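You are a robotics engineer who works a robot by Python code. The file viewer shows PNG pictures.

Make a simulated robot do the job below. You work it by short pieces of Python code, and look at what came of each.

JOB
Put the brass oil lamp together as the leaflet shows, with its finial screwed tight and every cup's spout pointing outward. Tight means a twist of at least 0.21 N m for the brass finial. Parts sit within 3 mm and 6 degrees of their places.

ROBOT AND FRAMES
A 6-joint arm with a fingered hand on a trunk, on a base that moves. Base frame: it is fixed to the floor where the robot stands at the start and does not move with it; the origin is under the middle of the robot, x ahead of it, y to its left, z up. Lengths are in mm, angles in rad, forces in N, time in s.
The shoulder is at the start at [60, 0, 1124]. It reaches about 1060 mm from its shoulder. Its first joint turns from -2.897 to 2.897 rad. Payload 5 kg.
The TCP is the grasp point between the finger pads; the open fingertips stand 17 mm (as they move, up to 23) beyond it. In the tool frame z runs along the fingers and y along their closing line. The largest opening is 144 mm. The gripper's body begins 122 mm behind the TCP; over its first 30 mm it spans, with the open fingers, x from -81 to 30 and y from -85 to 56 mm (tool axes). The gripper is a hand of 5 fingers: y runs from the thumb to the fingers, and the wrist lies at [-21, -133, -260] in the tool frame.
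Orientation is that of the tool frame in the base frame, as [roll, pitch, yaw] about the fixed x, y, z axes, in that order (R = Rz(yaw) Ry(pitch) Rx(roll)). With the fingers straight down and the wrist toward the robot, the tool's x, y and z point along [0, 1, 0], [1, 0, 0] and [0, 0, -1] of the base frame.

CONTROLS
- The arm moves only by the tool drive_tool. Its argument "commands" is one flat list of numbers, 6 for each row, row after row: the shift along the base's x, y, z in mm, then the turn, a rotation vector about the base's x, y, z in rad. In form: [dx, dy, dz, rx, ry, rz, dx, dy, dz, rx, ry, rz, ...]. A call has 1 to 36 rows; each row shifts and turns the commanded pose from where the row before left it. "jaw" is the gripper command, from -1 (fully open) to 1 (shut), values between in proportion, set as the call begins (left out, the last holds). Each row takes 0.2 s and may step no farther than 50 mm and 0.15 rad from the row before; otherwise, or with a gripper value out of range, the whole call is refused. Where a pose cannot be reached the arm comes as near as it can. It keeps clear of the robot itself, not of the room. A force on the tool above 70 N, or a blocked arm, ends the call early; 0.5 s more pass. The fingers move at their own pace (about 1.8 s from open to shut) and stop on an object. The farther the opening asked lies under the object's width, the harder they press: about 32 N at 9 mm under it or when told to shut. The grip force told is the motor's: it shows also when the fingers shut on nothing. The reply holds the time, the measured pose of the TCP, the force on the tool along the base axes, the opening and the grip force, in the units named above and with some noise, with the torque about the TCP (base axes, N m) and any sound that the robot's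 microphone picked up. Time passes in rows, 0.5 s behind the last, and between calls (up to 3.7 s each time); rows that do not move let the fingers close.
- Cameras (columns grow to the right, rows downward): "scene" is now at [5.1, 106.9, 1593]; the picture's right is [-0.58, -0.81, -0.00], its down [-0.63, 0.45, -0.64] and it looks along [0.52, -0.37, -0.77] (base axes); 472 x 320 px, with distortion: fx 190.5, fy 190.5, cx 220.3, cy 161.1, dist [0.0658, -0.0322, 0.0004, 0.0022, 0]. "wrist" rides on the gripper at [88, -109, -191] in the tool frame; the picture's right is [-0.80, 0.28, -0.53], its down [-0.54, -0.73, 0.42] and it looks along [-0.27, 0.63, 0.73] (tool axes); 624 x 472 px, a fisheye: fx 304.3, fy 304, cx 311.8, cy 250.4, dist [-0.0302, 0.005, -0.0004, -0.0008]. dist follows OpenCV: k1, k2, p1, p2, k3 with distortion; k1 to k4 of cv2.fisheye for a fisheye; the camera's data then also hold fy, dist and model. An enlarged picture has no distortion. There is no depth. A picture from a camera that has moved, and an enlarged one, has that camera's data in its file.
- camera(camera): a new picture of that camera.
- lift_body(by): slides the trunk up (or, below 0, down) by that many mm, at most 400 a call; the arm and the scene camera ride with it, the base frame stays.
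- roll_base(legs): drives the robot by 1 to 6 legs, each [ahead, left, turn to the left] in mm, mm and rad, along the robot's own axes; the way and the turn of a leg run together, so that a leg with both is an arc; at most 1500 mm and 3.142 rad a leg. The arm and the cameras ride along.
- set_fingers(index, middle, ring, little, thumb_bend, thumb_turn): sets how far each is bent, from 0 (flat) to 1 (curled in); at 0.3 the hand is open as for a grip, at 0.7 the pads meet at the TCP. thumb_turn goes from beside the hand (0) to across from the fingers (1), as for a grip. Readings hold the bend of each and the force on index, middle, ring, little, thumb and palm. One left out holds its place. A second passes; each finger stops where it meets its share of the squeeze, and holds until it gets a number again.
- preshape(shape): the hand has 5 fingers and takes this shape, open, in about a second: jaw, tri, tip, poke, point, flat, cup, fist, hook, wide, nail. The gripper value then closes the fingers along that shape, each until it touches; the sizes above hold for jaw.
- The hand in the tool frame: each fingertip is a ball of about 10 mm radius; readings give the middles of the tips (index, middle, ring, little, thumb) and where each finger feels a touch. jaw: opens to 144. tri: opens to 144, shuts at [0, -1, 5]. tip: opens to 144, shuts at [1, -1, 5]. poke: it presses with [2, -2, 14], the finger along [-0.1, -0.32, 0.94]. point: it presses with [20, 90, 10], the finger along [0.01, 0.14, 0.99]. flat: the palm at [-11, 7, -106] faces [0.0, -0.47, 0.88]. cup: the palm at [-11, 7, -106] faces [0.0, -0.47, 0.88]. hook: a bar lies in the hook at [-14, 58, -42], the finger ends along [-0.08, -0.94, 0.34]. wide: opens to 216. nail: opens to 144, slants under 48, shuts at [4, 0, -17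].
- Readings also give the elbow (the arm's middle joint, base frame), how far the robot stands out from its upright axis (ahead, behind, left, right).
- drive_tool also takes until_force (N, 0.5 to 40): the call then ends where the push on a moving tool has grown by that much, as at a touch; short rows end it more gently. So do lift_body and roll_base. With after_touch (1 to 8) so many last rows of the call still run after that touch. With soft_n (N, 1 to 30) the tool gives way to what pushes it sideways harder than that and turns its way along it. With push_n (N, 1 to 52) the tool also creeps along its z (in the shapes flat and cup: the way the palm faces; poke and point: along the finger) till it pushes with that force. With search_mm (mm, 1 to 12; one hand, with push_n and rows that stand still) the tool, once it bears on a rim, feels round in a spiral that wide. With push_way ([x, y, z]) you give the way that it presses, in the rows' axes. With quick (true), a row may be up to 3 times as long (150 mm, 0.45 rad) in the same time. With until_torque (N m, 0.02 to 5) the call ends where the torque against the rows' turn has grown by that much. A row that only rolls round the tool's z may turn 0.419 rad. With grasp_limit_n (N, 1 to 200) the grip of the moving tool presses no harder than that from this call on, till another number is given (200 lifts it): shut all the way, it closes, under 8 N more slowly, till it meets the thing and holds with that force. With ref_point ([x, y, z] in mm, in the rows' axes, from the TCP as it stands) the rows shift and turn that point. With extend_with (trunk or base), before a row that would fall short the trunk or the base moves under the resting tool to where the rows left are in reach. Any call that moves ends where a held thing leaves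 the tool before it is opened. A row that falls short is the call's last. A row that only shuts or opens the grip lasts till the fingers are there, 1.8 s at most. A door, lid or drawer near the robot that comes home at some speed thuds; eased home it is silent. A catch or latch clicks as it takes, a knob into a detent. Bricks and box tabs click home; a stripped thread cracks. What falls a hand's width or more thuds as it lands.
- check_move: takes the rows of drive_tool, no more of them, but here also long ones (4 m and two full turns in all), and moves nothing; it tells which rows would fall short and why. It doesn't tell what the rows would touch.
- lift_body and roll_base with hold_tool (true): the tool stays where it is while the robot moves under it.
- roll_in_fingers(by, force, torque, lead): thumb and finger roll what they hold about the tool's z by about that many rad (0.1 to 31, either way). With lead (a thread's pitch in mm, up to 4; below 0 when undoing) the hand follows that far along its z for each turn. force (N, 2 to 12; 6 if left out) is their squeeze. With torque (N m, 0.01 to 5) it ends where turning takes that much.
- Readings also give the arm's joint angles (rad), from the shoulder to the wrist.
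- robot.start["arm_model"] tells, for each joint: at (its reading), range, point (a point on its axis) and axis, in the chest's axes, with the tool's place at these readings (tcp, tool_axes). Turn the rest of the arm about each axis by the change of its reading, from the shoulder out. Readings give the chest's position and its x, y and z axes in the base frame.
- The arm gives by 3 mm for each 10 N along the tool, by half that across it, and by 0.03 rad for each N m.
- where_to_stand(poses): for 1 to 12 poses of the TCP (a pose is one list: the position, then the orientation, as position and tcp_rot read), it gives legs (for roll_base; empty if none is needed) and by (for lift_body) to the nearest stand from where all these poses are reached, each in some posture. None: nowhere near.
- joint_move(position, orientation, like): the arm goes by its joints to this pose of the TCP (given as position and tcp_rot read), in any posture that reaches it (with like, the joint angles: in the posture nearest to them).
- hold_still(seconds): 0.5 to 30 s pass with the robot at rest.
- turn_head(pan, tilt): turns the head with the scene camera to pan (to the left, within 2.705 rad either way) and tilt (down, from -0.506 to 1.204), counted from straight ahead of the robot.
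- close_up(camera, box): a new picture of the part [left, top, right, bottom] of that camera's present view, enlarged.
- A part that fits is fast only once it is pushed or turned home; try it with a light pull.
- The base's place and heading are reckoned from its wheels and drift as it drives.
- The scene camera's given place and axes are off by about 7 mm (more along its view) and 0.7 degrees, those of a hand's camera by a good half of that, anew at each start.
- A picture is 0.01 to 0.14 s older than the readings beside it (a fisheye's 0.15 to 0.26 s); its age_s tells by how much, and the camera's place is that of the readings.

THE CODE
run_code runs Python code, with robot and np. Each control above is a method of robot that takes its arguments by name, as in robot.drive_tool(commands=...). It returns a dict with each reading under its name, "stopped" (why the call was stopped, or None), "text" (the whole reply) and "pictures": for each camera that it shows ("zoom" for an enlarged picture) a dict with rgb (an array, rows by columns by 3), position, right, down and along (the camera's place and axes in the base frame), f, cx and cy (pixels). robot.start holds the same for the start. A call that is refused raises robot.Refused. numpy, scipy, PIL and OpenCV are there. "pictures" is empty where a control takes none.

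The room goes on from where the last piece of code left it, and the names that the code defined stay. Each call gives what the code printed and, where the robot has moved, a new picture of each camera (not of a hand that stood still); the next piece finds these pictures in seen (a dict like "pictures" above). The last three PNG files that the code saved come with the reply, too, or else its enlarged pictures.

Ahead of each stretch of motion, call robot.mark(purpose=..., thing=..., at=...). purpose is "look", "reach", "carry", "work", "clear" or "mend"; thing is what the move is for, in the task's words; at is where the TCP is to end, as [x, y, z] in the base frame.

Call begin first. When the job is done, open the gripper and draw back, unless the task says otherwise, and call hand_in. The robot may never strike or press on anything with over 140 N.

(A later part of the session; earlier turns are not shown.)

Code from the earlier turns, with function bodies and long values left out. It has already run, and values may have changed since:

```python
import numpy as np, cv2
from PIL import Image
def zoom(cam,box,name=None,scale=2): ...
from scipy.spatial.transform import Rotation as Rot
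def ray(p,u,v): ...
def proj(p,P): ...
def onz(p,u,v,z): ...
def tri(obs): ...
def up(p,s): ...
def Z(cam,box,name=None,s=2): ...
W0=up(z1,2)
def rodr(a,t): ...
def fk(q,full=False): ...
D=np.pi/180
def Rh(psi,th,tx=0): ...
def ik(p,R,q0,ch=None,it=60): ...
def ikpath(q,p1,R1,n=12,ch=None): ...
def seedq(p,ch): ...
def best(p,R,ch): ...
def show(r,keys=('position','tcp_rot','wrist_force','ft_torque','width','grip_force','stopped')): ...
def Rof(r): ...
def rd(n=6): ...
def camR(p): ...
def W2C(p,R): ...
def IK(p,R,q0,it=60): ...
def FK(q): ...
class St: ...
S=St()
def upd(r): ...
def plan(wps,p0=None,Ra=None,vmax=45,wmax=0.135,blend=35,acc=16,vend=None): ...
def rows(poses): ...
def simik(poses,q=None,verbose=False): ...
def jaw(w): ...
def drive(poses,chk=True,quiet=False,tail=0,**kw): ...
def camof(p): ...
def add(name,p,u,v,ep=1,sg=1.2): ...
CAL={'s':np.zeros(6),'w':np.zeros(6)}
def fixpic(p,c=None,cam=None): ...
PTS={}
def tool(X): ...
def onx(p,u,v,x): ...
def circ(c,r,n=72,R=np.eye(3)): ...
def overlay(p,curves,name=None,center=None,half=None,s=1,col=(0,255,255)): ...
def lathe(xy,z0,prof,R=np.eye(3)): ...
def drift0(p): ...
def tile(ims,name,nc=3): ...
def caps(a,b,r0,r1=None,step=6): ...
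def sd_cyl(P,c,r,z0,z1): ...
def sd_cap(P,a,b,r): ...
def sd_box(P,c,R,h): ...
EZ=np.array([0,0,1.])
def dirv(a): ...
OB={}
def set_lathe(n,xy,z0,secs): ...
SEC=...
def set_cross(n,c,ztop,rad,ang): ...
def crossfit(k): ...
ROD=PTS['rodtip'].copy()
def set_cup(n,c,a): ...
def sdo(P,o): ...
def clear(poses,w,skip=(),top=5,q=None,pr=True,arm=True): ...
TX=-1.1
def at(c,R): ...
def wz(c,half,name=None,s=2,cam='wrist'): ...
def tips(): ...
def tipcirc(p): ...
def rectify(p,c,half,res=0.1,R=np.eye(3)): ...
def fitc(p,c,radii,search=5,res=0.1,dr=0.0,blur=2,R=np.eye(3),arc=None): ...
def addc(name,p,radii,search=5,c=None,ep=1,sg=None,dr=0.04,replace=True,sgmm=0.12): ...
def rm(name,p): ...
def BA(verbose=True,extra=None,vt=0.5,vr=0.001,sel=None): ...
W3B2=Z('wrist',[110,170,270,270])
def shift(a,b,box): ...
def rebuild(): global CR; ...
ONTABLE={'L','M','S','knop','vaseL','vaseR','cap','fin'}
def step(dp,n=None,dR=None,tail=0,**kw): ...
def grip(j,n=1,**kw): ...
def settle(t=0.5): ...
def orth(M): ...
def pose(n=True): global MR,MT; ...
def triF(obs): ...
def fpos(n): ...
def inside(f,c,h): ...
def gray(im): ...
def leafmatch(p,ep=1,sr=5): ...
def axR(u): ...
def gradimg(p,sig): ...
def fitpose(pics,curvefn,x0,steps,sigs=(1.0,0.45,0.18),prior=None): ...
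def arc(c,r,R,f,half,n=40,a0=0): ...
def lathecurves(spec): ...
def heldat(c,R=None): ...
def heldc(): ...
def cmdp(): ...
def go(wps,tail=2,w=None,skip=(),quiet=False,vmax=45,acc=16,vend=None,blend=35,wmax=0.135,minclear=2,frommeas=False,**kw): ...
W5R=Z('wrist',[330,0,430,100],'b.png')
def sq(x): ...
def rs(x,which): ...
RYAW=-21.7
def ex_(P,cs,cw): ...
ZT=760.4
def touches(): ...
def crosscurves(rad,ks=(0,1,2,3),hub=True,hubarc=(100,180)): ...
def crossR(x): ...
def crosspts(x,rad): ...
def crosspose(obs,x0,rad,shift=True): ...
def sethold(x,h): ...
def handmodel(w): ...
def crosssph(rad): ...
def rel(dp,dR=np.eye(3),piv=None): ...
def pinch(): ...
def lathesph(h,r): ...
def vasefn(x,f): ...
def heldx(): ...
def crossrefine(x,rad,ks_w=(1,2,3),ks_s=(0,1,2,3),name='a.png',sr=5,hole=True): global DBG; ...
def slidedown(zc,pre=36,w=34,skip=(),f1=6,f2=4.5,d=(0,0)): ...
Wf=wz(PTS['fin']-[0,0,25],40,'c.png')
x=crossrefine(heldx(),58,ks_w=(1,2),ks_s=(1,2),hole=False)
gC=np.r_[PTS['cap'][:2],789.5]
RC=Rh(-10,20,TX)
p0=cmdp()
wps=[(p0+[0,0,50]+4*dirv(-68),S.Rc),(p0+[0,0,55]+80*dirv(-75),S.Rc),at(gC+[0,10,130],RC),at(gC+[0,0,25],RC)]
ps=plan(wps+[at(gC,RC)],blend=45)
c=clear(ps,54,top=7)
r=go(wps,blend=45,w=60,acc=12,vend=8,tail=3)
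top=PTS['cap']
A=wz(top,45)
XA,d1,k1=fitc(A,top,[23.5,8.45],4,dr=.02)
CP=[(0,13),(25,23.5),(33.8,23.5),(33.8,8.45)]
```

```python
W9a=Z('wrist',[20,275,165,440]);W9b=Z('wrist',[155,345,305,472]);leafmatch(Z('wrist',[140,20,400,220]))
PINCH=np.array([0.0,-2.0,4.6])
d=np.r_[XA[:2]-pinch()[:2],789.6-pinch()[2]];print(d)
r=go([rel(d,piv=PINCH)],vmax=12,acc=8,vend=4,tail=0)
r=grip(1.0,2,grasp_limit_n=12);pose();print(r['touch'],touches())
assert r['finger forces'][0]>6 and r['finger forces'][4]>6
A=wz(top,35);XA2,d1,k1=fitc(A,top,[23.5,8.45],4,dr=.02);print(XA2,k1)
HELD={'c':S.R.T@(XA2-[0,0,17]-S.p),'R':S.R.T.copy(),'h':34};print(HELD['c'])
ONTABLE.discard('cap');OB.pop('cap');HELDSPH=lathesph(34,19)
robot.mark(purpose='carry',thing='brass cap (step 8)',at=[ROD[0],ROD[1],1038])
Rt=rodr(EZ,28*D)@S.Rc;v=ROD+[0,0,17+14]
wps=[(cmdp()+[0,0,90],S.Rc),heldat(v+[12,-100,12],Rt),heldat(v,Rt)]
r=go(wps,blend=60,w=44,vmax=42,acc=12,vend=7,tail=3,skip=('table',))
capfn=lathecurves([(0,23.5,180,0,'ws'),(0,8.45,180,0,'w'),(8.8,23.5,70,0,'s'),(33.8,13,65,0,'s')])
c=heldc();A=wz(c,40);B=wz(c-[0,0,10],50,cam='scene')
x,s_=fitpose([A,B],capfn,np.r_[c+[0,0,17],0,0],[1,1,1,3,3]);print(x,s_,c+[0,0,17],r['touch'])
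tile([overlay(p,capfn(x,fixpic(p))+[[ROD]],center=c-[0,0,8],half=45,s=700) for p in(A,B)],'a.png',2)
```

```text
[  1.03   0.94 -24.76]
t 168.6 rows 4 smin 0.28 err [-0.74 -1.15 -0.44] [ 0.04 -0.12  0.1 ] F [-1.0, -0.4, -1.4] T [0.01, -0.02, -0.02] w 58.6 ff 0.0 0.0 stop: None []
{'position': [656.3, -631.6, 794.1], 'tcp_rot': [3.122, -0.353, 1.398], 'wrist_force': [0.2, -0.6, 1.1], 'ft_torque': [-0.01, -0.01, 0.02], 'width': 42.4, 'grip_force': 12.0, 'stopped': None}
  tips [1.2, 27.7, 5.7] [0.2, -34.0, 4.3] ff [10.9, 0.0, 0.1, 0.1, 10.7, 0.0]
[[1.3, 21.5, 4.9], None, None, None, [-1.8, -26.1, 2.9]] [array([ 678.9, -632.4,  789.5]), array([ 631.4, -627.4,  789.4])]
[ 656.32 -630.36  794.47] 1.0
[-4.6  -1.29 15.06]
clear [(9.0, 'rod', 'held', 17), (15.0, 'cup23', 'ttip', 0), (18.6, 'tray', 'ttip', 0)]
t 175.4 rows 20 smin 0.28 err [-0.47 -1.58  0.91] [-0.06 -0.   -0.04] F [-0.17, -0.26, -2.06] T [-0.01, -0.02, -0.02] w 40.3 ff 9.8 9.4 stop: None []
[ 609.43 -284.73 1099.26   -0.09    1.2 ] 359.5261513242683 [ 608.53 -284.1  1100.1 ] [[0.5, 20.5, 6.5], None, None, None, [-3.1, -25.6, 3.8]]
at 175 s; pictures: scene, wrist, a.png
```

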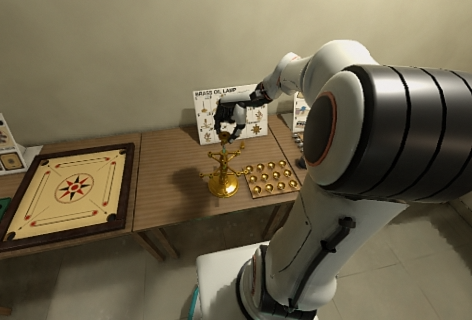

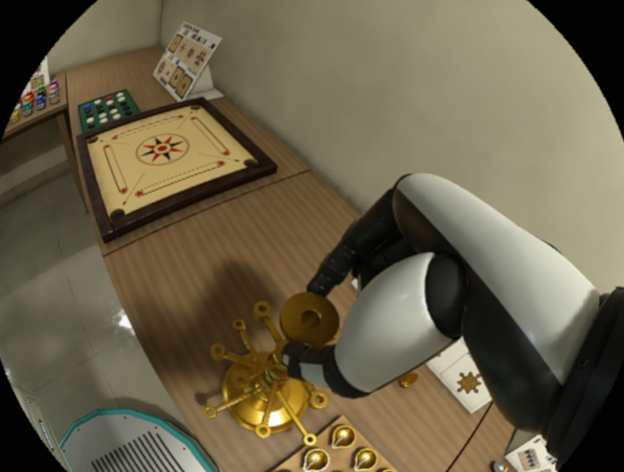

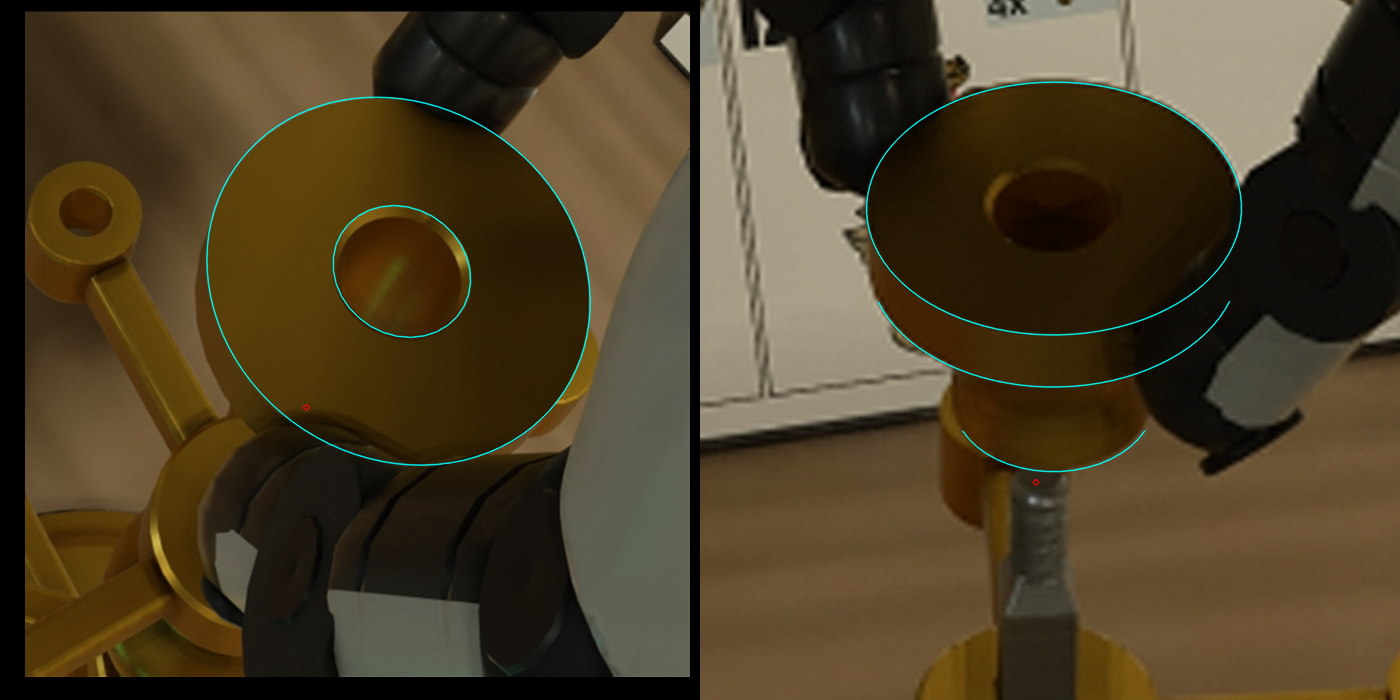

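```python
Rk=Rot.from_rotvec([x[3]*D,x[4]*D,0]).as_matrix();HELD['c']=S.R.T@(x[:3]-Rk[:,2]*17-S.p)
d=np.r_[np.array([609.3,-283.3])-heldc()[:2],0];print(d)
r=go([rel(d+[0,0,-8]),rel(d+[0,0,1022-7-heldc()[2]])],vmax=4.5,acc=4.5,blend=3,until_force=4,tail=0)
r=settle();pose();print(heldc(),r.get('mean force',r['wrist_force']))
B=wz(heldc(),50,'a.png',cam='scene');A=wz(ROD,30,'b.png')
```

```text
[0.22 1.46 0.  ]
t 179.0 rows 16 smin 0.41 err [0.25 0.35 8.97] [ 0.01 -0.01 -0.06] F [-0.4, -0.2, -0.9] T [-0.03, -0.01, -0.03] w 40.3 ff 9.7 9.9 stop: stopped in row 16: the force on the tool changed by as much as was asked; the commanded pose now lies on the row's line, as far along as the tool got []
[ 610.03 -281.86 1023.41] [0.0, 0.1, -1.95]
at 180 s; pictures: scene, wrist, a.png, b.png
```

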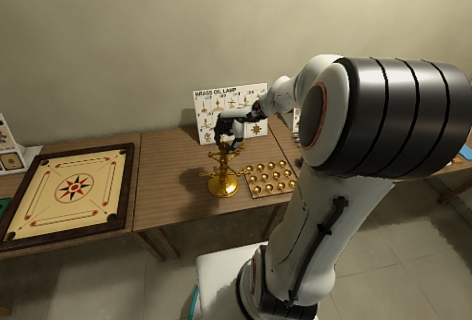

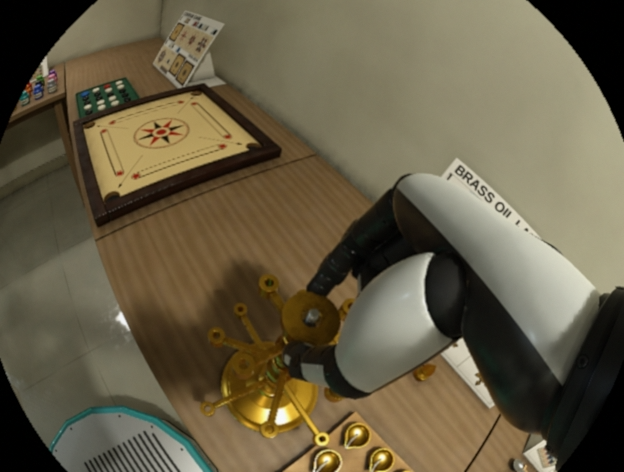

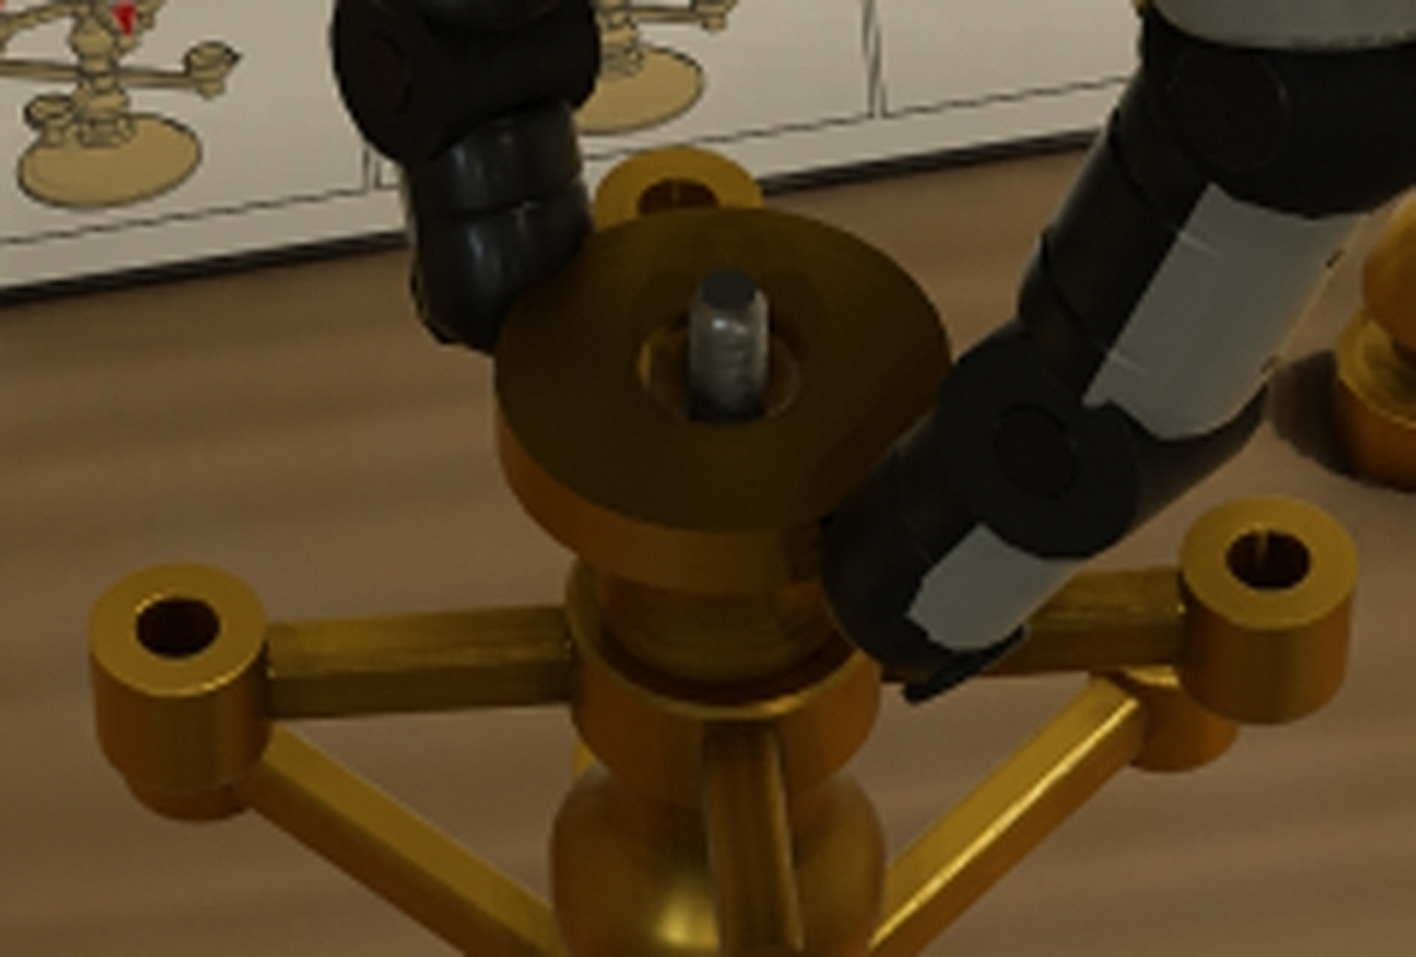

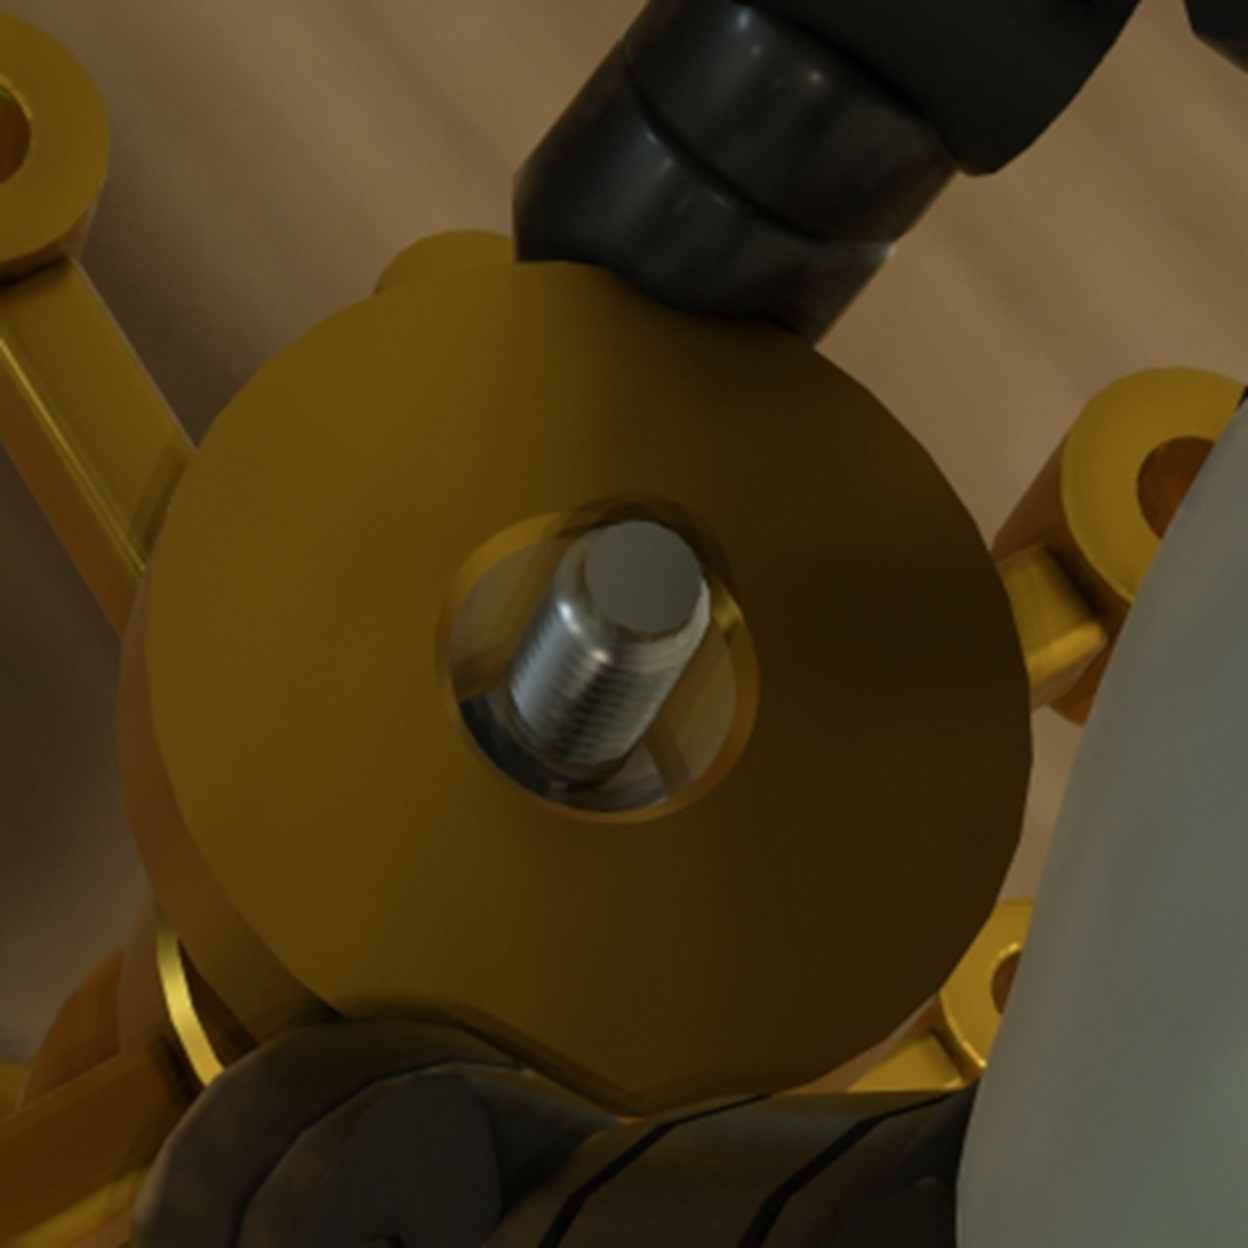

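```python
add('fin',Wf,567,438,1,3)
sd=BA(verbose=False,vt=.7,vr=.001,extra=ex_);PTS['rodtip'][:]=ROD;print(PTS['fin'],CAL['w'][:3])
Bf=wz(PTS['fin']-[0,0,28],35,cam='scene')
FI=[(0,13.5),(15,13.5),(22,5.5),(31,10.7),(44,6),(55.7,.8)]
ims=[overlay(p,lathe(PTS['fin'],ZT,FI),center=np.r_[PTS['fin'][:2],ZT+28],half=36,s=600) for p in(Wf,Bf,W3B2,drift0(W0))]
tile(ims,'a.png',2)
# pitch from the close side view of the thread
f=fixpic(W5R)
def zat(u,v):
    o,d=ray(f,u,v);t=((ROD[:2]-o[:2])@d[:2])/(d[:2]@d[:2]);return (o+d*t)[2]
print([round(zat(u,v),2) for u,v in[(796,17),(782,68),(763,119)]])
```

```text
[ 790.74 -496.22  815.72] [-1.4  -3.86  0.19]
[np.float64(1036.74), np.float64(1035.52), np.float64(1034.24)]
at 180 s; pictures: a.png
```

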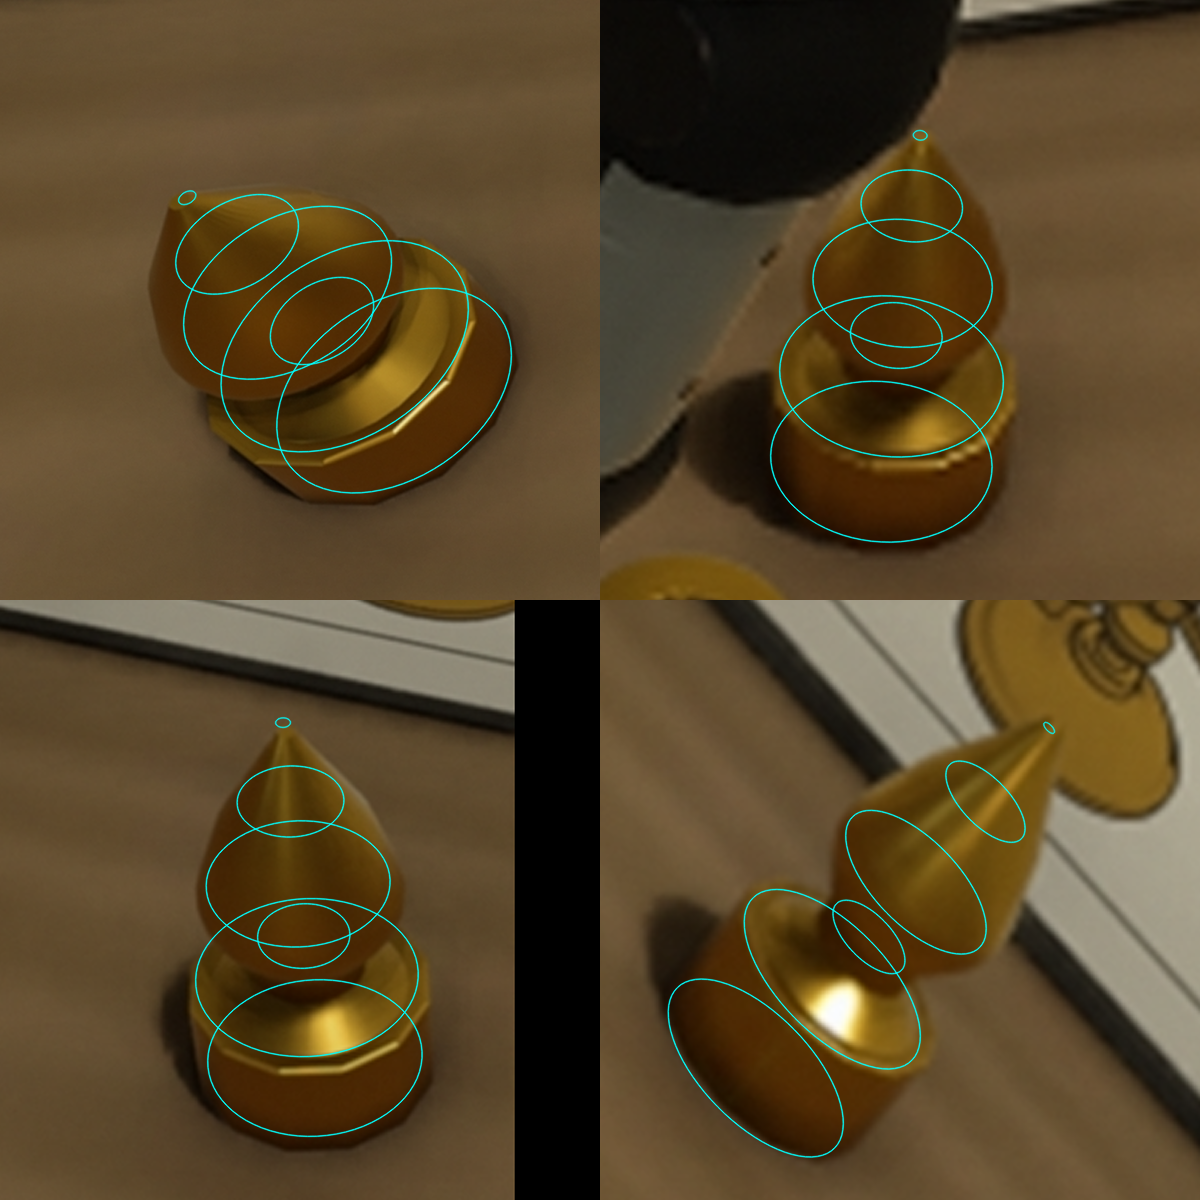

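```python
HELDSPH=None;set_lathe('s_cap',ROD,1005,SEC['cap']);SEC['fin']=[(0,14,15),(14,38,12),(38,47,8),(47,55,4)];rebuild()
gF=np.r_[PTS['fin'][:2],790.8];RF=Rh(28,0,TX)
p0=cmdp();wps=[(p0+[0,0,55],S.Rc),at(gF+[-45,45,230],RF),at(gF+[0,0,38],RF)]
ps=plan(wps+[at(gF,RF)],blend=45);simik(ps,verbose=True);c=clear(ps,58,top=7)
assert c[0][0]>1.0
robot.mark(purpose='clear',thing='brass cap (step 8)',at=(S.p+[0,0,50]).tolist())
r=robot.drive_tool(commands=[0.]*6,jaw=jaw(58));upd(r);show(r)
robot.mark(purpose='reach',thing='brass finial',at=gF.tolist())
r=go(wps,blend=45,w=58,acc=12,vend=8,tail=3,minclear=1)
FSPEC=[(0.0,1.0,180,0,'ws'),(41.3,14.8,95,0,'ws'),(55,14.8,70,0,'ws')]
def finfn(x,f):
    out=lathecurves(FSPEC)(x,f);R=Rot.from_rotvec([x[3]*D,x[4]*D,0]).as_matrix();c=x[:3]-R[:,2]*24.5
    return out+[arc(c,12,R,f,16,10,90),arc(c,12,R,f,16,10,-90)]
top=PTS['fin'].copy();top[2]=815.4;A=wz(top-[0,0,25],40);B=wz(top-[0,0,25],45,cam='scene')
x,s_=fitpose([A],lambda y,f:finfn(np.r_[y[:2],815.4,0,0],f),top[:2],[1,1]);print(top,x,s_);x=np.r_[x,815.4,0,0]
tile([overlay(p,finfn(x,fixpic(p)),center=top-[0,0,25],half=40,s=700) for p in(A,B)],'a.png',2)
```

```text
rows 14 err 0.000 smin 0.266 q5 range 0.93 1.24 maxdq 0.1 qend [ 0.38  1.01  0.    1.24  0.65  0.93 -1.99]
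clear [(3.6, 's_cap', 'ttip', 0), (14.4, 'fin', 'curled', 14), (20.3, 'table', 'ttip', 14), (20.6, 'rod', 'ttip', 0), (26.8, 's_S', 'ttip', 0), (31.9, 'leaflet', 'itip', 14), (42.1, 's_v2', 'ttip', 0)]
{'position': [609.8, -282.4, 1040.0], 'tcp_rot': [3.121, -0.352, 1.886], 'wrist_force': [-0.1, 0.5, 0.4], 'ft_torque': [-0.01, 0.02, -0.02], 'width': 58.1, 'grip_force': 0.1, 'stopped': None}
clear [(3.7, 's_cap', 'ttip', 0), (20.7, 'rod', 'ttip', 0), (26.0, 'fin', 'ttip', 15)]
t 185.2 rows 18 smin 0.28 err [-0.17 -0.12 -0.01] [-0.02  0.24  0.04] F [0.18, -0.31, 0.05] T [0.0, -0.01, -0.01] w 58.3 ff 0.1 0.0 stop: None []
[ 790.74 -496.22  815.4 ] [ 790.75 -495.16] 103.58896463012618
at 185 s; pictures: scene, wrist, a.png
```

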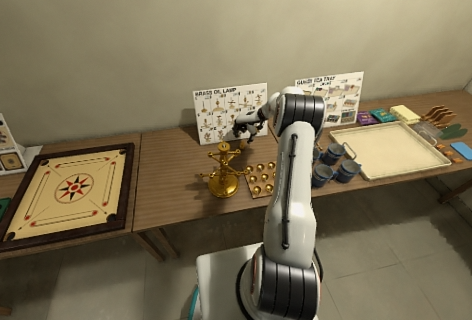

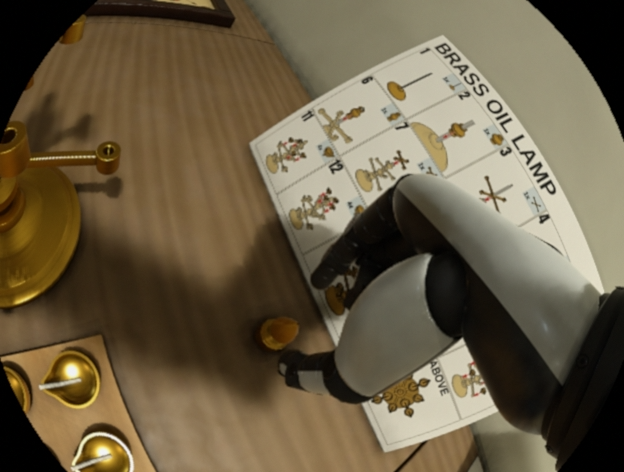

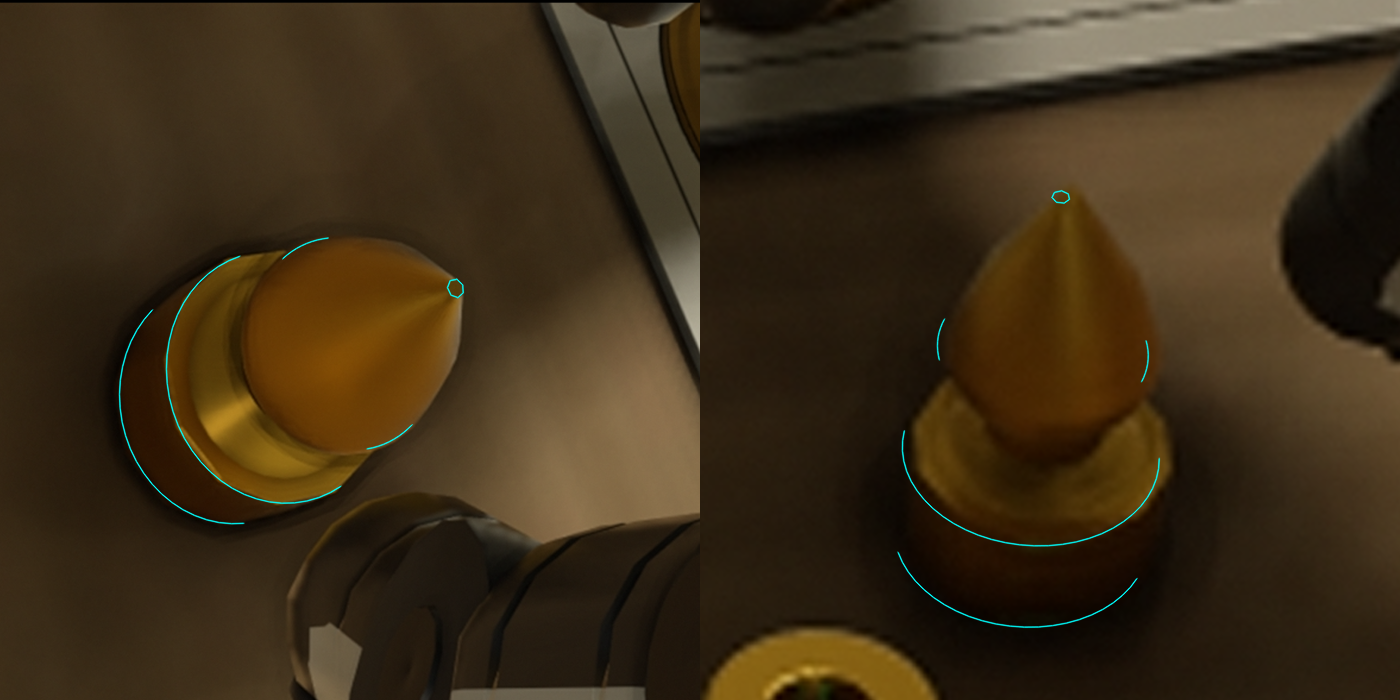

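```python
leafmatch(Z('wrist',[260,60,520,260]));W10=Z('wrist',[0,335,150,472])
PINCH=np.array([0.3,-2.2,4.8])
d=np.r_[np.array([790.7,-495.5])-pinch()[:2],791.0-pinch()[2]];print(d)
r=go([rel(d,piv=PINCH)],vmax=14,acc=8,vend=4,tail=0,jaw=jaw(34))
r=grip(1.0,2,grasp_limit_n=10);pose();print(r['touch'],touches())
assert r['finger forces'][0]>4 and r['finger forces'][4]>4
A=wz(top-[0,0,25],40);B=wz(top-[0,0,25],45,cam='scene')
x,s_=fitpose([A],lambda y,f:finfn(np.r_[y[:2],815.4,y[2:]],f),np.r_[x[:2],0,0],[1,1,2,2]);print(x,s_);x=np.r_[x[:2],815.4,x[2:]]
tile([overlay(p,finfn(x,fixpic(p)),center=top-[0,0,25],half=40,s=700) for p in(A,B)],'a.png',2)
```

```text
[  0.46   0.67 -37.6 ]
t 186.7 rows 5 smin 0.27 err [ 0.86 -1.22 -0.28] [ 0.04  0.08 -0.12] F [-0.2, 0.4, -0.3] T [-0.04, -0.04, 0.01] w 32.6 ff 0.0 0.4 stop: None []
{'position': [792.4, -495.0, 796.4], 'tcp_rot': [3.127, 0.001, 2.06], 'wrist_force': [-0.9, 1.0, 0.8], 'ft_torque': [0.01, -0.01, 0.04], 'width': 19.2, 'grip_force': 9.3, 'stopped': None}
  tips [0.4, 19.3, 5.8] [-0.4, -21.4, 3.7] ff [10.0, 0.0, 0.0, 0.1, 9.8, 0.1]
[[-0.4, 11.8, 4.4], None, None, None, [1.0, -12.1, 5.8]] [array([ 802.7, -490.3,  791.6]), array([ 780.9, -500.2,  789.8])]
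[ 792.54 -495.71    3.23   -3.41] 82.19189030327392
at 188 s; pictures: scene, wrist, a.png
```

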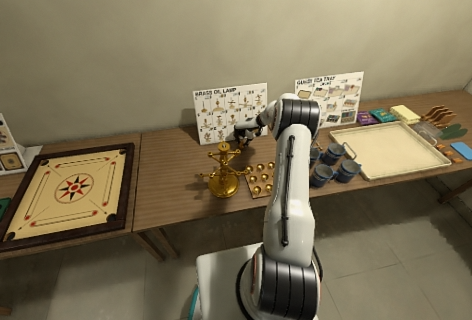

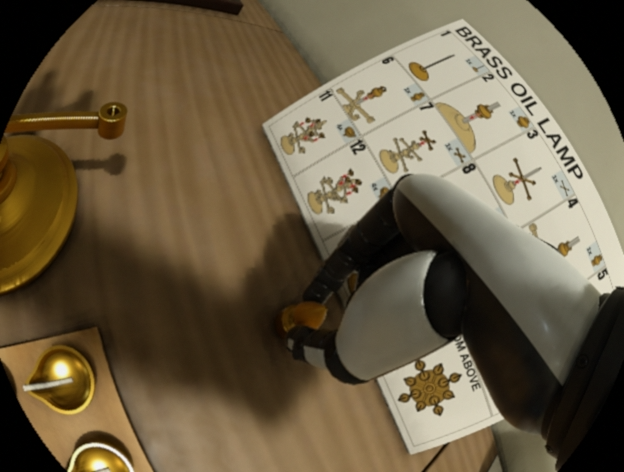

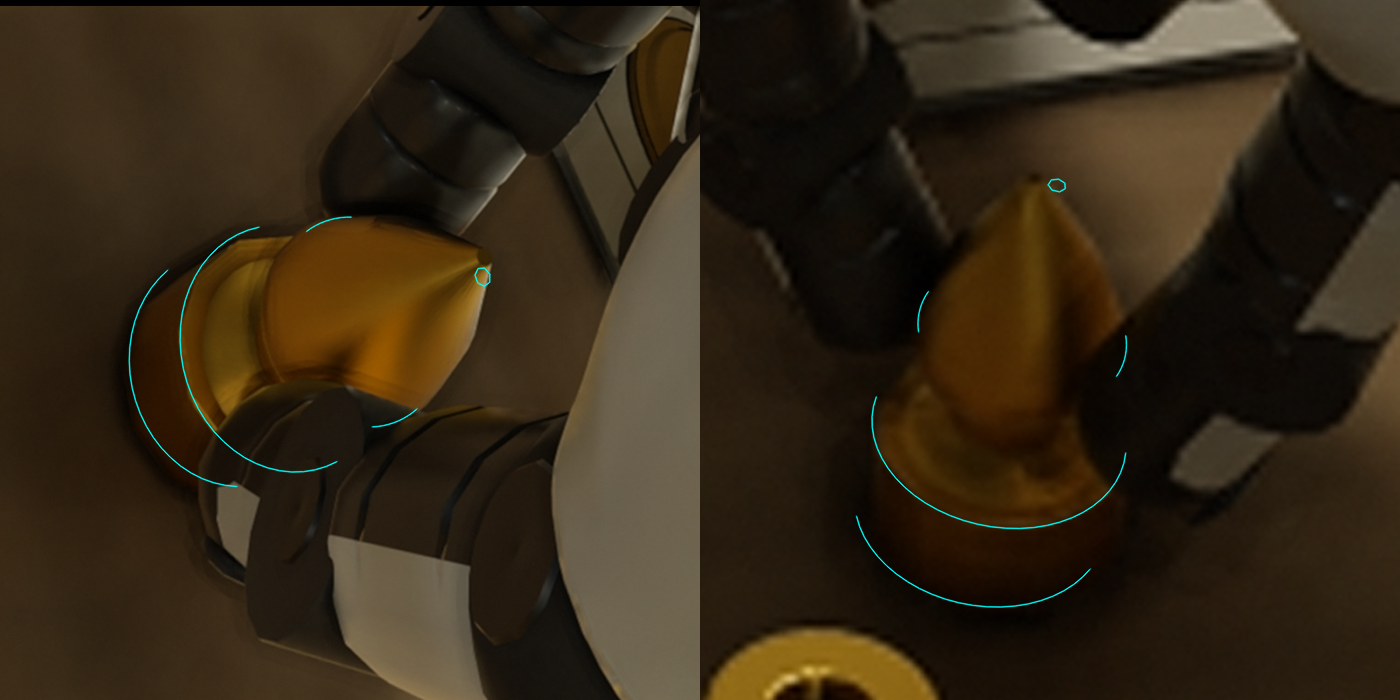

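```python
HELD={'c':S.R.T@(np.r_[791.3,-495.0,787.9]-S.p),'R':S.R.T.copy(),'h':55};print(HELD['c'])
ONTABLE.discard('fin');OB.pop('fin');HELDSPH=lathesph(55,12)
robot.mark(purpose='carry',thing='brass finial',at=[ROD[0],ROD[1],1085])
v=ROD+[0,0,27.5+11]+14*dirv(-35)
wps=[(cmdp()+[0,0,120],S.Rc),heldat(v+[45,-50,12],S.Rc),heldat(v,S.Rc)]
r=go(wps,blend=60,w=26,vmax=42,acc=11,vend=7,tail=3,skip=('table',));print(r['touch'])
c=heldc();A=wz(c-[0,0,10],45,'b.png');B=wz(c-[0,0,12],50,'c.png',cam='scene')
x,s_=fitpose([A,B],finfn,np.r_[c+[0,0,27.5],0,0],[1,1,1,3,3]);print(x,s_,c+[0,0,27.5])
tile([overlay(p,finfn(x,fixpic(p))+[[ROD]],center=c-[0,0,8],half=45,s=700) for p in(A,B)],'a.png',2)
```

```text
[ 0.75 -0.54  7.88]
clear [(7.3, 'rod', 'held', 16), (19.2, 's_cap', 'held', 16), (36.0, 'leaflet', 'curled', 0)]
t 192.3 rows 19 smin 0.27 err [-0.63  0.41 -0.64] [-0.06  0.05  0.08] F [-0.07, 0.31, -1.63] T [0.03, -0.01, -0.02] w 19.2 ff 9.7 9.6 stop: None []
[[-0.6, 12.0, 4.5], None, None, None, [1.5, -12.8, 5.3]]
[ 619.39 -289.   1120.78   -0.     -2.61] 163.59440981365418 [ 619.83 -290.13 1116.56]
at 192 s; pictures: scene, wrist, b.png, c.png, a.png
```

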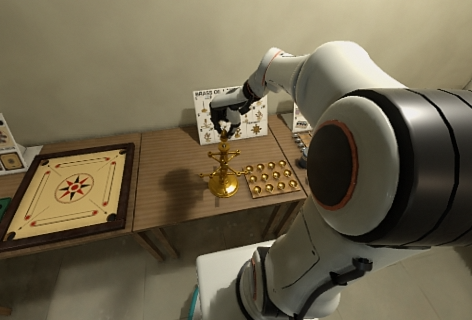

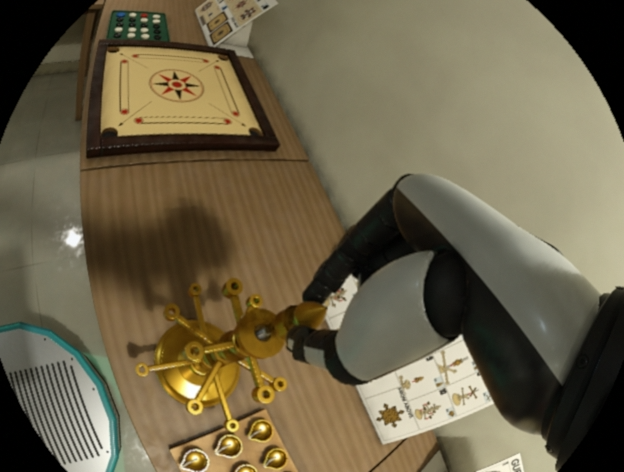

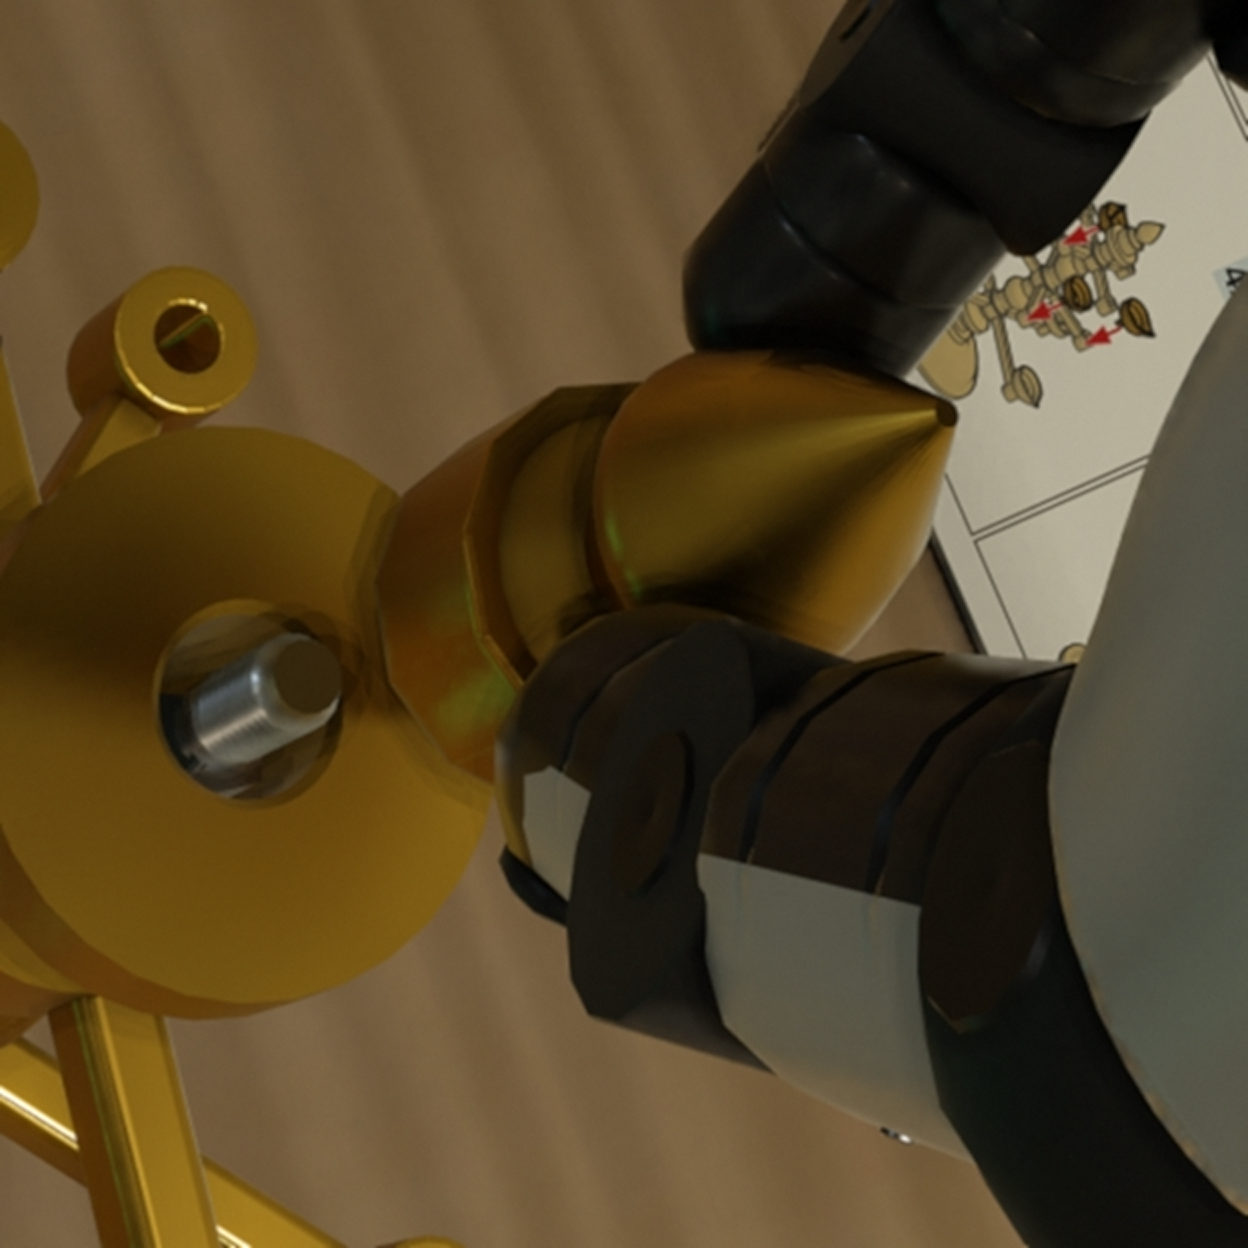

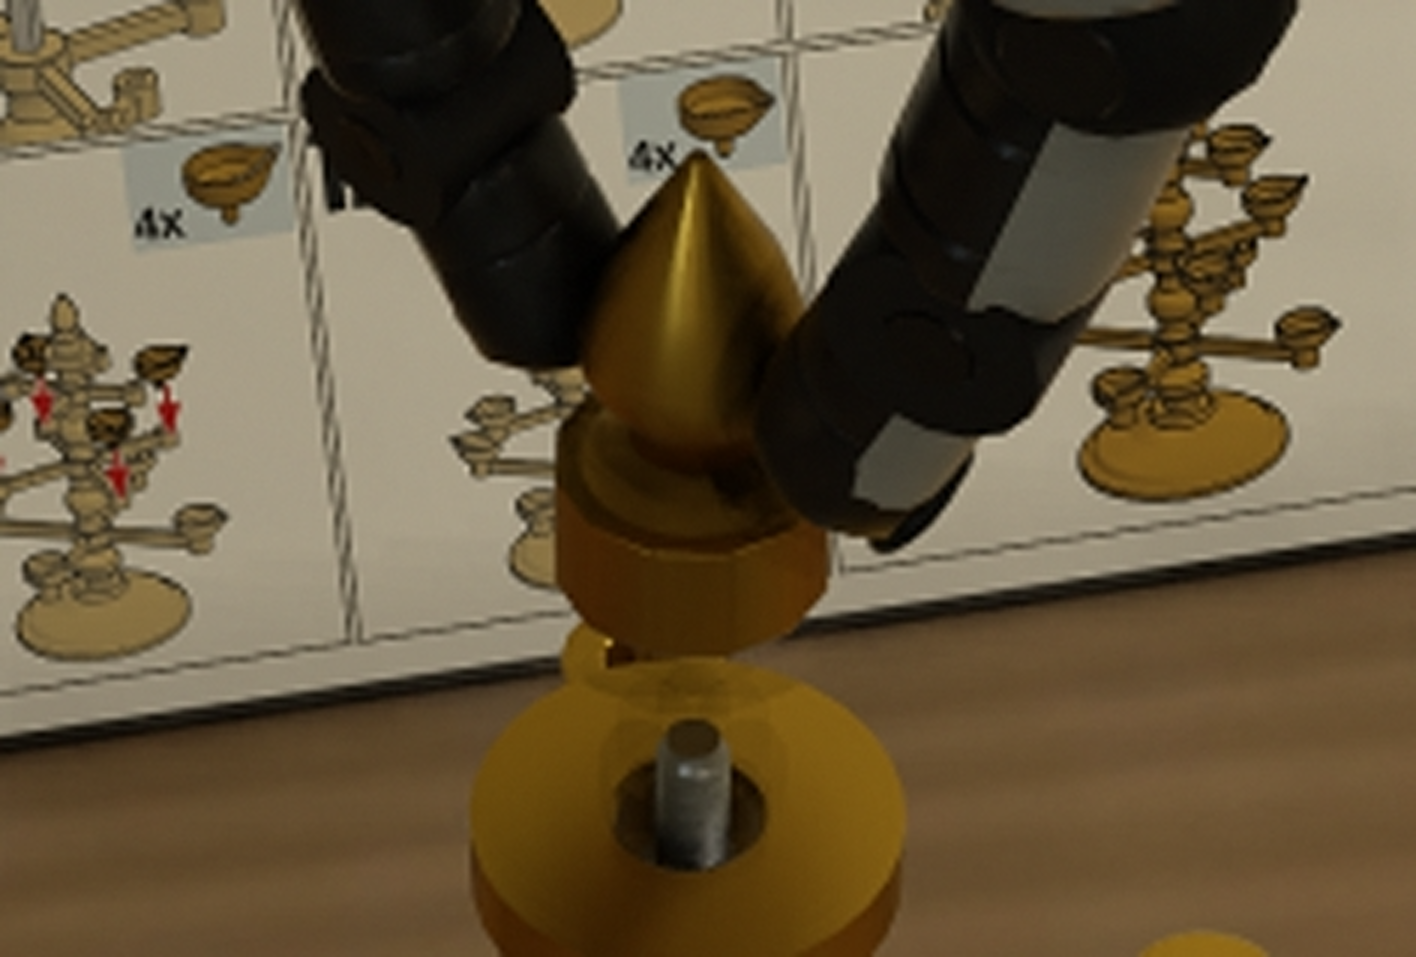

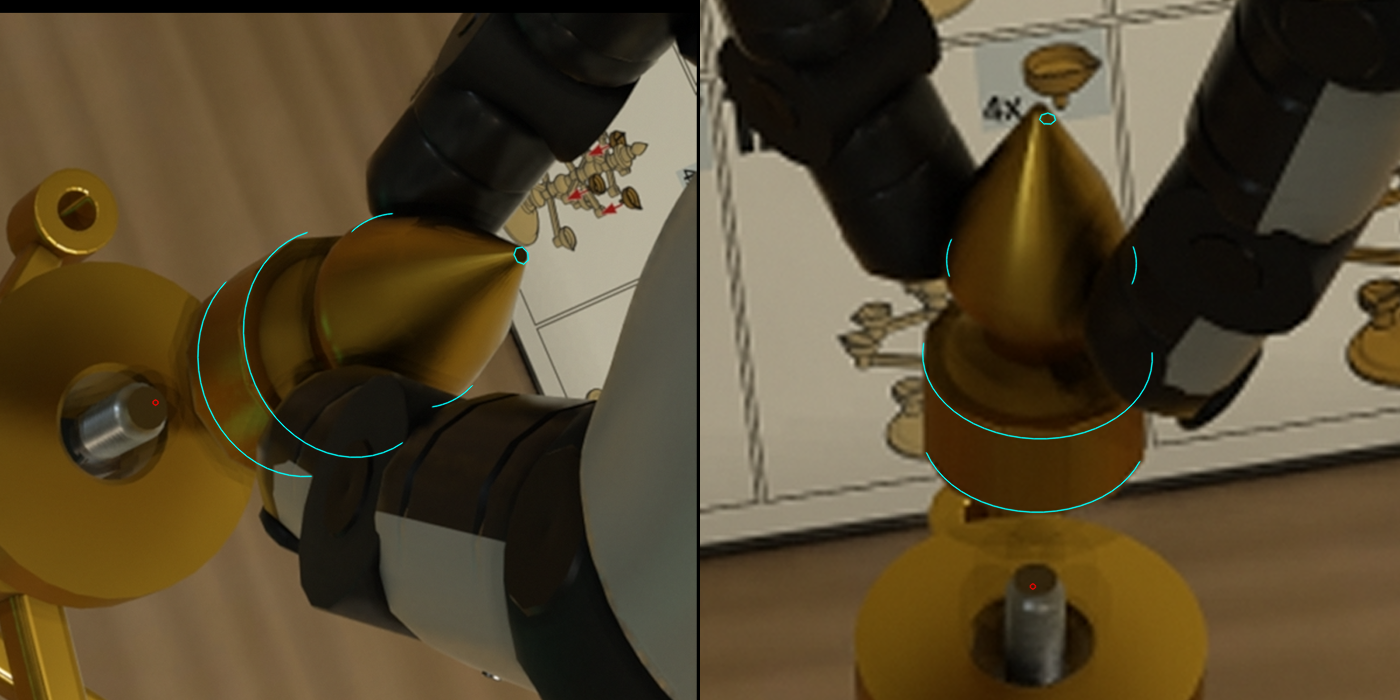

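```python
import inspect
print(S.p, cmdp())
fa=fixpic(A); fb=fixpic(B)
print('tip',tri([(fa,946,412),(fb,697,153)]))
print('rod',tri([(fa,308,673),(fb,694,738)]))
```

```text
[ 620.54 -290.61 1096.95] [ 621.02 -290.91 1097.43]
tip (array([ 619.01, -288.23, 1122.52]), [0.86, 0.86])
rod (array([ 605.65, -281.62, 1055.7 ]), [0.35, 0.35])
at 192 s; pictures: none, as the robot has not moved
```

```python
print(fa['position'],fb['position'],fa['along'],fb['along'])
for nm,f in (('A',fa),('B',fb)):
    print(nm,f['rgb'].shape,f['f'],proj(f,[[*ROD[:2],1051.4],[619.8,-290.1,1116.6],[619.8,-290.1,1061.6]]))
Image.fromarray(A['rgb']).save('a.png');Image.fromarray(B['rgb']).save('b.png')
print(FSPEC)
```

```text
[ 481.93 -262.23 1287.09] [ 140.75  -42.79 1589.55] [ 0.69  0.06 -0.72] [ 0.57 -0.27 -0.77]
A (1248, 1248, 3) 3225.6 [[322.42 666.37]
 [924.68 443.68]
 [529.61 639.55]]
B (957, 1416, 3) 7065.299999999999 [[689.77 745.04]
 [715.48 194.47]
 [709.21 589.36]]
[(0.0, 1.0, 180, 0, 'ws'), (41.3, 14.8, 95, 0, 'ws'), (55, 14.8, 70, 0, 'ws')]
at 192 s; pictures: a.png, b.png
```

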